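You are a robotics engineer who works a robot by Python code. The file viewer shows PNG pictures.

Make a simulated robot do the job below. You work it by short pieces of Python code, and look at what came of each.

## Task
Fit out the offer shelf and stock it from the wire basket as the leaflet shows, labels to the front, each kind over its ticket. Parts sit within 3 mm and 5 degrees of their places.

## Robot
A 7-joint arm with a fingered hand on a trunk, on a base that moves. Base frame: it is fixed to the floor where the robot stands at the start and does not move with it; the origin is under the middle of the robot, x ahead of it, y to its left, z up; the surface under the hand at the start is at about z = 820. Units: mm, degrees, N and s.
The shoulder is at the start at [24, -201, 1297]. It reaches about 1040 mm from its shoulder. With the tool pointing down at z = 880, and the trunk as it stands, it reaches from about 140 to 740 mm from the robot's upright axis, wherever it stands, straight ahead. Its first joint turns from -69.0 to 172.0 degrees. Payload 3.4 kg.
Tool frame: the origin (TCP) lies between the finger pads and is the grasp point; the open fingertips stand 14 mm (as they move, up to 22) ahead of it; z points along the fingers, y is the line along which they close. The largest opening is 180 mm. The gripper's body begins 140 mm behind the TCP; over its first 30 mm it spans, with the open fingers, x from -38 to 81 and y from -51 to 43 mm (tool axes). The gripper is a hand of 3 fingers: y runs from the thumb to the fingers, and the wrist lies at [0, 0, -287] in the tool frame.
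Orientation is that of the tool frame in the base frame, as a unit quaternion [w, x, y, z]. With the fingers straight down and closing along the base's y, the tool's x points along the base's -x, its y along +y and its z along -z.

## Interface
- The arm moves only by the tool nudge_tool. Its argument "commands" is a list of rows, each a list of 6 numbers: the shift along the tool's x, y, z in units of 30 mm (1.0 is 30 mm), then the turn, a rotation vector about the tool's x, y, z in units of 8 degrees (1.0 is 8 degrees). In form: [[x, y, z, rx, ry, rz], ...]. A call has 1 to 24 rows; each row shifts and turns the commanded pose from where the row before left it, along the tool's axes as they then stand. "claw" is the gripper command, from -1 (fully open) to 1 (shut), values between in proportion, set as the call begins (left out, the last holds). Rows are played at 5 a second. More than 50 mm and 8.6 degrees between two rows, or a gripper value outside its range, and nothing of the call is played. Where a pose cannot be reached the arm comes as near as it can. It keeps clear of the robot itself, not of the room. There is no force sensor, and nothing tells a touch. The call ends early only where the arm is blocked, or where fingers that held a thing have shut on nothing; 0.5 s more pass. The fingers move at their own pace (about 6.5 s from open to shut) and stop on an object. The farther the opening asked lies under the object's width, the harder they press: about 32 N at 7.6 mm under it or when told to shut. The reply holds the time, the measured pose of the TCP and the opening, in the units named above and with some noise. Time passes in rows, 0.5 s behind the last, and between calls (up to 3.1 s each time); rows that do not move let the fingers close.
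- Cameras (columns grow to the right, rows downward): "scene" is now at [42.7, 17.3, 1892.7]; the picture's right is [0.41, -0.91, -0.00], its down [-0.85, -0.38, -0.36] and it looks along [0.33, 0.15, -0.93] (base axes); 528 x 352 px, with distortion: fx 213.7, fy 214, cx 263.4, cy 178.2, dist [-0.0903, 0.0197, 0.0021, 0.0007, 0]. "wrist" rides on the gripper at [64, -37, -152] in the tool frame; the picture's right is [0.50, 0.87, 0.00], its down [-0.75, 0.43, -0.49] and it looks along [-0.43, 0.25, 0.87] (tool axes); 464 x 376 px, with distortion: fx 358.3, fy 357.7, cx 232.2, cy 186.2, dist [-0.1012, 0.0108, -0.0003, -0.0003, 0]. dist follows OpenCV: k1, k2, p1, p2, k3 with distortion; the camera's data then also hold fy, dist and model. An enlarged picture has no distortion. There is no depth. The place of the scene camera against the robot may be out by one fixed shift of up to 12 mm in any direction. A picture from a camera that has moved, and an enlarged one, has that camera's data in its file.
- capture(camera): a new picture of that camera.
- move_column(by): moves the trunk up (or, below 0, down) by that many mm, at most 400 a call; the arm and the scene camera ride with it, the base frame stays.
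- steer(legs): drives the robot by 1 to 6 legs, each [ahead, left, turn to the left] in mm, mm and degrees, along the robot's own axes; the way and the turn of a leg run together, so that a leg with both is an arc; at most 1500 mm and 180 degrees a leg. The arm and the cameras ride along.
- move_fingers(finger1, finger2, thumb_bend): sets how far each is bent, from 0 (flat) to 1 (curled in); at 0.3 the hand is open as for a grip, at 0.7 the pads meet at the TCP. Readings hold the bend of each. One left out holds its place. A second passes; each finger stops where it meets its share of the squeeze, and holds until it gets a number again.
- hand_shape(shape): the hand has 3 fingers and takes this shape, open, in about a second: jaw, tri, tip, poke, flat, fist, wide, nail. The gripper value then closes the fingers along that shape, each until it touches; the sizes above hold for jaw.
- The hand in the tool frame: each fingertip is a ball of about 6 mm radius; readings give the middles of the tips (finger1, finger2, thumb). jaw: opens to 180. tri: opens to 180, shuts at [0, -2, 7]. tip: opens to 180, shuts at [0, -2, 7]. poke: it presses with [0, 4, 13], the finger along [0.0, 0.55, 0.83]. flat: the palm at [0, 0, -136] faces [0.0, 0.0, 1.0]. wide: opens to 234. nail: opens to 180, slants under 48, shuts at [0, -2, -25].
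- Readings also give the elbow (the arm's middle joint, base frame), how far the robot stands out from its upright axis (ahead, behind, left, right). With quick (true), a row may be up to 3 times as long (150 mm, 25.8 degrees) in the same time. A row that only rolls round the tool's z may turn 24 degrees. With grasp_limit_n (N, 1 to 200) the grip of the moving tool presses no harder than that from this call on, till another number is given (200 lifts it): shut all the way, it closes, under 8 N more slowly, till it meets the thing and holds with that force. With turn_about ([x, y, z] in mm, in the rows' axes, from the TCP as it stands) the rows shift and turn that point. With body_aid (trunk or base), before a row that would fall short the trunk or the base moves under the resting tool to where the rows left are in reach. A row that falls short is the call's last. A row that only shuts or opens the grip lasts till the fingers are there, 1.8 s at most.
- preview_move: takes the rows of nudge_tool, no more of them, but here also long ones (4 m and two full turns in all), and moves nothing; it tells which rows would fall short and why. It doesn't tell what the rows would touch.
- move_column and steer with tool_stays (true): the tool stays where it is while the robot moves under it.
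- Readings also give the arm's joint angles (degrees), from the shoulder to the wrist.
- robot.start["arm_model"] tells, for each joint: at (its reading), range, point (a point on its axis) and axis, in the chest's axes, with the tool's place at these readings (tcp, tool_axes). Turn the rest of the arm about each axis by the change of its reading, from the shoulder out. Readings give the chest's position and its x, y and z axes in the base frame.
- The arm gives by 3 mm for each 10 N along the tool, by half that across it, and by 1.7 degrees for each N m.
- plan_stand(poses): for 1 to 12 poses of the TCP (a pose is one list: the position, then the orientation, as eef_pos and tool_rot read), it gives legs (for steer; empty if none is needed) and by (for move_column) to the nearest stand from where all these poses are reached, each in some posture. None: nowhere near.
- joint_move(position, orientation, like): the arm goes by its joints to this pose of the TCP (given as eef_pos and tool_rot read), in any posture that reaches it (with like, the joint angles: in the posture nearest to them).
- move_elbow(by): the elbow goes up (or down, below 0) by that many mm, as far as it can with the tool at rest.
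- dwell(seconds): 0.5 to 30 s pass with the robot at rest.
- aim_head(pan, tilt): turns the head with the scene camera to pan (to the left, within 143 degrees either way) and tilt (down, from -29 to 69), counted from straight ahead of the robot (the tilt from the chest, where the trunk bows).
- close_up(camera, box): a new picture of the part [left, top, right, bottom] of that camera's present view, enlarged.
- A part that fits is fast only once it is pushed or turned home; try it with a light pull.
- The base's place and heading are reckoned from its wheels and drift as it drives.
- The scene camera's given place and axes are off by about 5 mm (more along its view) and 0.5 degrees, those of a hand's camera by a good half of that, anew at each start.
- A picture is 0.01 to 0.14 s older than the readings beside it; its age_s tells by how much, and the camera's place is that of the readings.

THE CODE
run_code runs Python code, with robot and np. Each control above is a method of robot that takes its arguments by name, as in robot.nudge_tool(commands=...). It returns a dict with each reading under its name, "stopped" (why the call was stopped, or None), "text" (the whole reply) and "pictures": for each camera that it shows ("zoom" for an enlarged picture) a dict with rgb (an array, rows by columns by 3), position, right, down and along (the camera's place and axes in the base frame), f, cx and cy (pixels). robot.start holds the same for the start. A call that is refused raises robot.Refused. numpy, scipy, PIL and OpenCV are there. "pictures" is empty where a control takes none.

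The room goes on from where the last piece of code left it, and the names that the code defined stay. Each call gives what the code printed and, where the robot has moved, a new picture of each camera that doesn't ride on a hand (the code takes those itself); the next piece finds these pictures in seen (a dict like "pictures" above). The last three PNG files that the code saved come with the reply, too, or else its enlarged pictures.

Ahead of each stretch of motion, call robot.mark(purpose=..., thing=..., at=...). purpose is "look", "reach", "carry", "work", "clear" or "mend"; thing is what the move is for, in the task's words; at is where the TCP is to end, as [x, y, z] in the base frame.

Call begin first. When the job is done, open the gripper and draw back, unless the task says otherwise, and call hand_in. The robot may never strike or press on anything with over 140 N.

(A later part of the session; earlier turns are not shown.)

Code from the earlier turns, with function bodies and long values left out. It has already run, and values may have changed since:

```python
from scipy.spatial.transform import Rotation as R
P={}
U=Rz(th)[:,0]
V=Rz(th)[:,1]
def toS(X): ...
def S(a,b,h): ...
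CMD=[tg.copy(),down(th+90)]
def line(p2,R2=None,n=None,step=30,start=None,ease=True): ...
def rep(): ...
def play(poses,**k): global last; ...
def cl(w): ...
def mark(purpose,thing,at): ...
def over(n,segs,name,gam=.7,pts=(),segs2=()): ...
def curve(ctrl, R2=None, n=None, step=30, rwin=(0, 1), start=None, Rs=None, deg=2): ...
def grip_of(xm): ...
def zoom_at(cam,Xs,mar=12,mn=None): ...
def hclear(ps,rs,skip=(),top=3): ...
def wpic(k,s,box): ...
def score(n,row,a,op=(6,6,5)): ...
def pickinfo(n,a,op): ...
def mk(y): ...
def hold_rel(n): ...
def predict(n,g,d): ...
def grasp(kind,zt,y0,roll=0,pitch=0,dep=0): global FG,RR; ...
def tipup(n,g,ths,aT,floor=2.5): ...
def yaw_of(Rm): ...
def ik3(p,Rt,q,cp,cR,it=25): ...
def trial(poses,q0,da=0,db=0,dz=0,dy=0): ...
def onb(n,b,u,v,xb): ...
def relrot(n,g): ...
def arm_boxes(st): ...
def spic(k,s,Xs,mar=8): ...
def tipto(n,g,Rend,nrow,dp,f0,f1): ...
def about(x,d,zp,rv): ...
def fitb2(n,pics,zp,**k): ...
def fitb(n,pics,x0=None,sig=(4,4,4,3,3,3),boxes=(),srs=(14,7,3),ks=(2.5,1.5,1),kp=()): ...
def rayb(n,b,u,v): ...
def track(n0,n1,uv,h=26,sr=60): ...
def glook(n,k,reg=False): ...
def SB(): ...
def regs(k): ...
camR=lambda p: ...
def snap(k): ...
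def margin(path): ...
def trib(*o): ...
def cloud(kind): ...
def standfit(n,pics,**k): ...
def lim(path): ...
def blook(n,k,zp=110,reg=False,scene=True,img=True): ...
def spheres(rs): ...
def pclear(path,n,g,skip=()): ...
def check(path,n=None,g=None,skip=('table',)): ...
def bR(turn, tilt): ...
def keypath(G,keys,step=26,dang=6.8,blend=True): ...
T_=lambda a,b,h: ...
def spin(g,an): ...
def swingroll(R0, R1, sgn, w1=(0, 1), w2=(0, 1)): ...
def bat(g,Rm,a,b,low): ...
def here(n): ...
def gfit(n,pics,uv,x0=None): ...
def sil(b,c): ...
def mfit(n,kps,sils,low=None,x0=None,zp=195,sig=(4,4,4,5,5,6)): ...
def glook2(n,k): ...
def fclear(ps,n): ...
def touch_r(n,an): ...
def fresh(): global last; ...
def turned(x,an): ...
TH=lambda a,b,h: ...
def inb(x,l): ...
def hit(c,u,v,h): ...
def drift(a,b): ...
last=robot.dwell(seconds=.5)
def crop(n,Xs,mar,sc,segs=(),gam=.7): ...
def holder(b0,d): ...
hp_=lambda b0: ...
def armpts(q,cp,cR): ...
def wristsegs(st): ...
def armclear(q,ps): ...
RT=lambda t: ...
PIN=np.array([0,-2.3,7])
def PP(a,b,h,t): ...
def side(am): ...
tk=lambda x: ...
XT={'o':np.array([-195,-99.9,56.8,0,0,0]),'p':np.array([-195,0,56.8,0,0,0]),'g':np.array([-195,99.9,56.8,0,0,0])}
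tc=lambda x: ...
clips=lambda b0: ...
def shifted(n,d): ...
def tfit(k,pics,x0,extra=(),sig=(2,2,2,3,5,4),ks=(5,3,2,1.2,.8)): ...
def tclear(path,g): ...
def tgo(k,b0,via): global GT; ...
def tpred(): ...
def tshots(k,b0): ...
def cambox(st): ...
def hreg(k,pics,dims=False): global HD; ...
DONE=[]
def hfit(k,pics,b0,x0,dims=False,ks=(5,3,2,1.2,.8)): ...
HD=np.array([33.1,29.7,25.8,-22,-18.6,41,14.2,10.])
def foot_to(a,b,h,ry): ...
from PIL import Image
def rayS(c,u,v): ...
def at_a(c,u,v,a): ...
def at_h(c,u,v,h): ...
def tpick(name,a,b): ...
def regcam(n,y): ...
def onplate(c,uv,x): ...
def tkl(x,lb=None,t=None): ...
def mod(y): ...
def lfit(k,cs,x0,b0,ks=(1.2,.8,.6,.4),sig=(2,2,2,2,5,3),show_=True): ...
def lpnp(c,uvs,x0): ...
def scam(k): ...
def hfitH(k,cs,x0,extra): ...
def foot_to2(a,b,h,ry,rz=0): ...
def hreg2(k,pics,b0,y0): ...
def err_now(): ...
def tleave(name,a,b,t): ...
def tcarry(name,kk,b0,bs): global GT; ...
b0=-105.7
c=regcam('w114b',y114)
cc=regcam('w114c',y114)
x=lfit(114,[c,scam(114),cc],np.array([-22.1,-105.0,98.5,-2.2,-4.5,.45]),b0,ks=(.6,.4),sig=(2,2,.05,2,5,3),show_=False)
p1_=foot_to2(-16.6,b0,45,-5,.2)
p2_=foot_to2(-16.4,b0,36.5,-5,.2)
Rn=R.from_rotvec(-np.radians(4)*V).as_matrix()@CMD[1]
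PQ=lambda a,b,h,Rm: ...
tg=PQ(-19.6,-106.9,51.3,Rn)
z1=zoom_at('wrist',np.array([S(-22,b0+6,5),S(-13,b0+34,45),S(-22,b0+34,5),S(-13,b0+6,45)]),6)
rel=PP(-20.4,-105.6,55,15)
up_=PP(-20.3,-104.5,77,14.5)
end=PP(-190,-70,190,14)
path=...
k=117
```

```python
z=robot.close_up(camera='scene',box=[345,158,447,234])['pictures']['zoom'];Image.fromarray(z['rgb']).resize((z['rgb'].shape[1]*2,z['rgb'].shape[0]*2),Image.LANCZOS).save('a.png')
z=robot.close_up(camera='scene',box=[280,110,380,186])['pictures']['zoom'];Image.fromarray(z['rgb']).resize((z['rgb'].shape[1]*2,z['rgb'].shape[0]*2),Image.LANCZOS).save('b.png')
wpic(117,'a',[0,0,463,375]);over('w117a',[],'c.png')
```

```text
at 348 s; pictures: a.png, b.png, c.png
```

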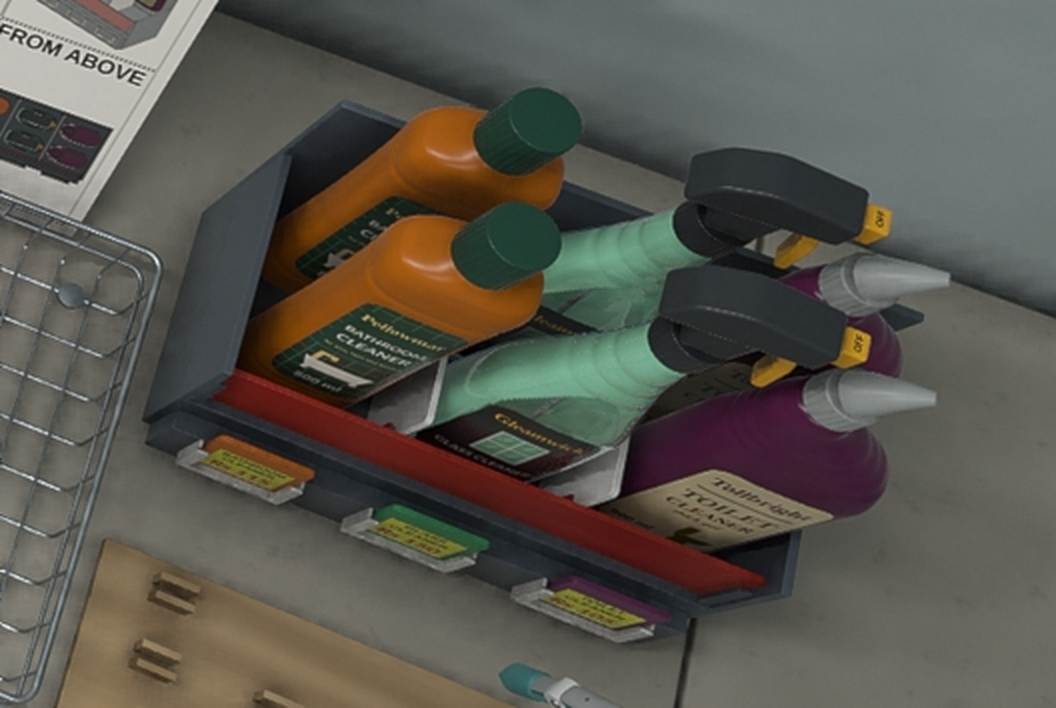

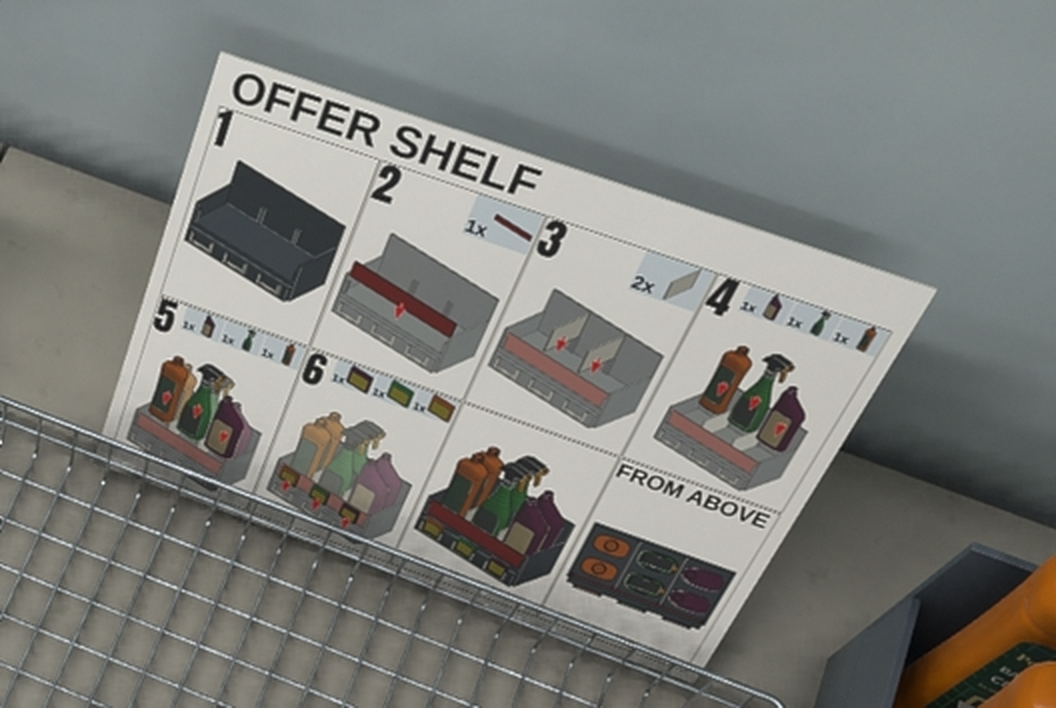

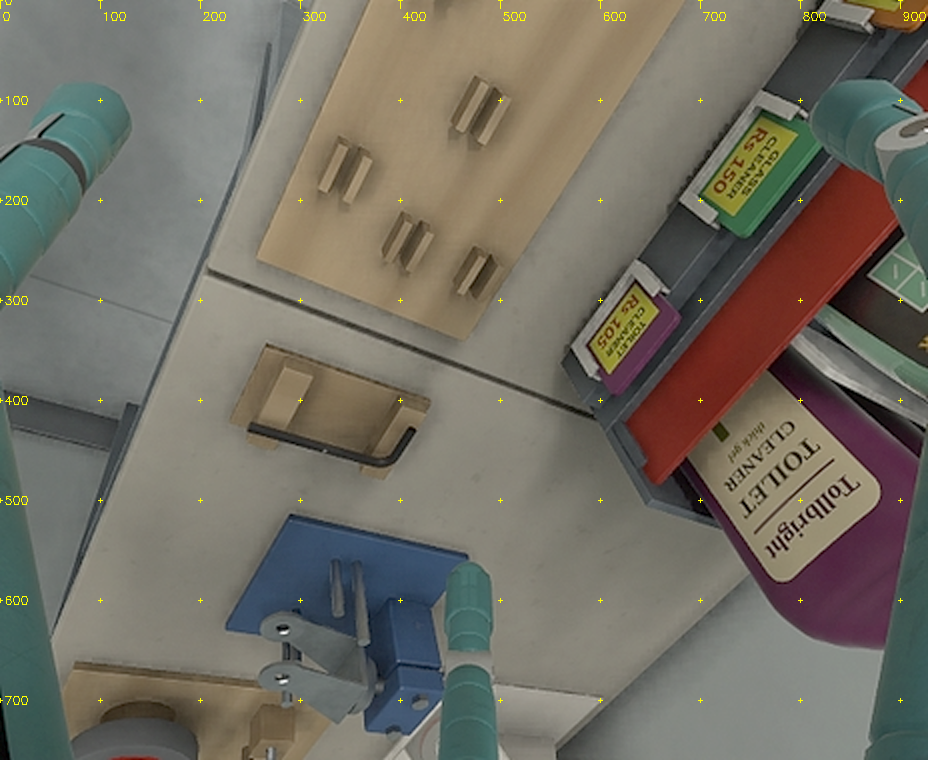

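Request:
hand_in()

```text
Handed in.
```

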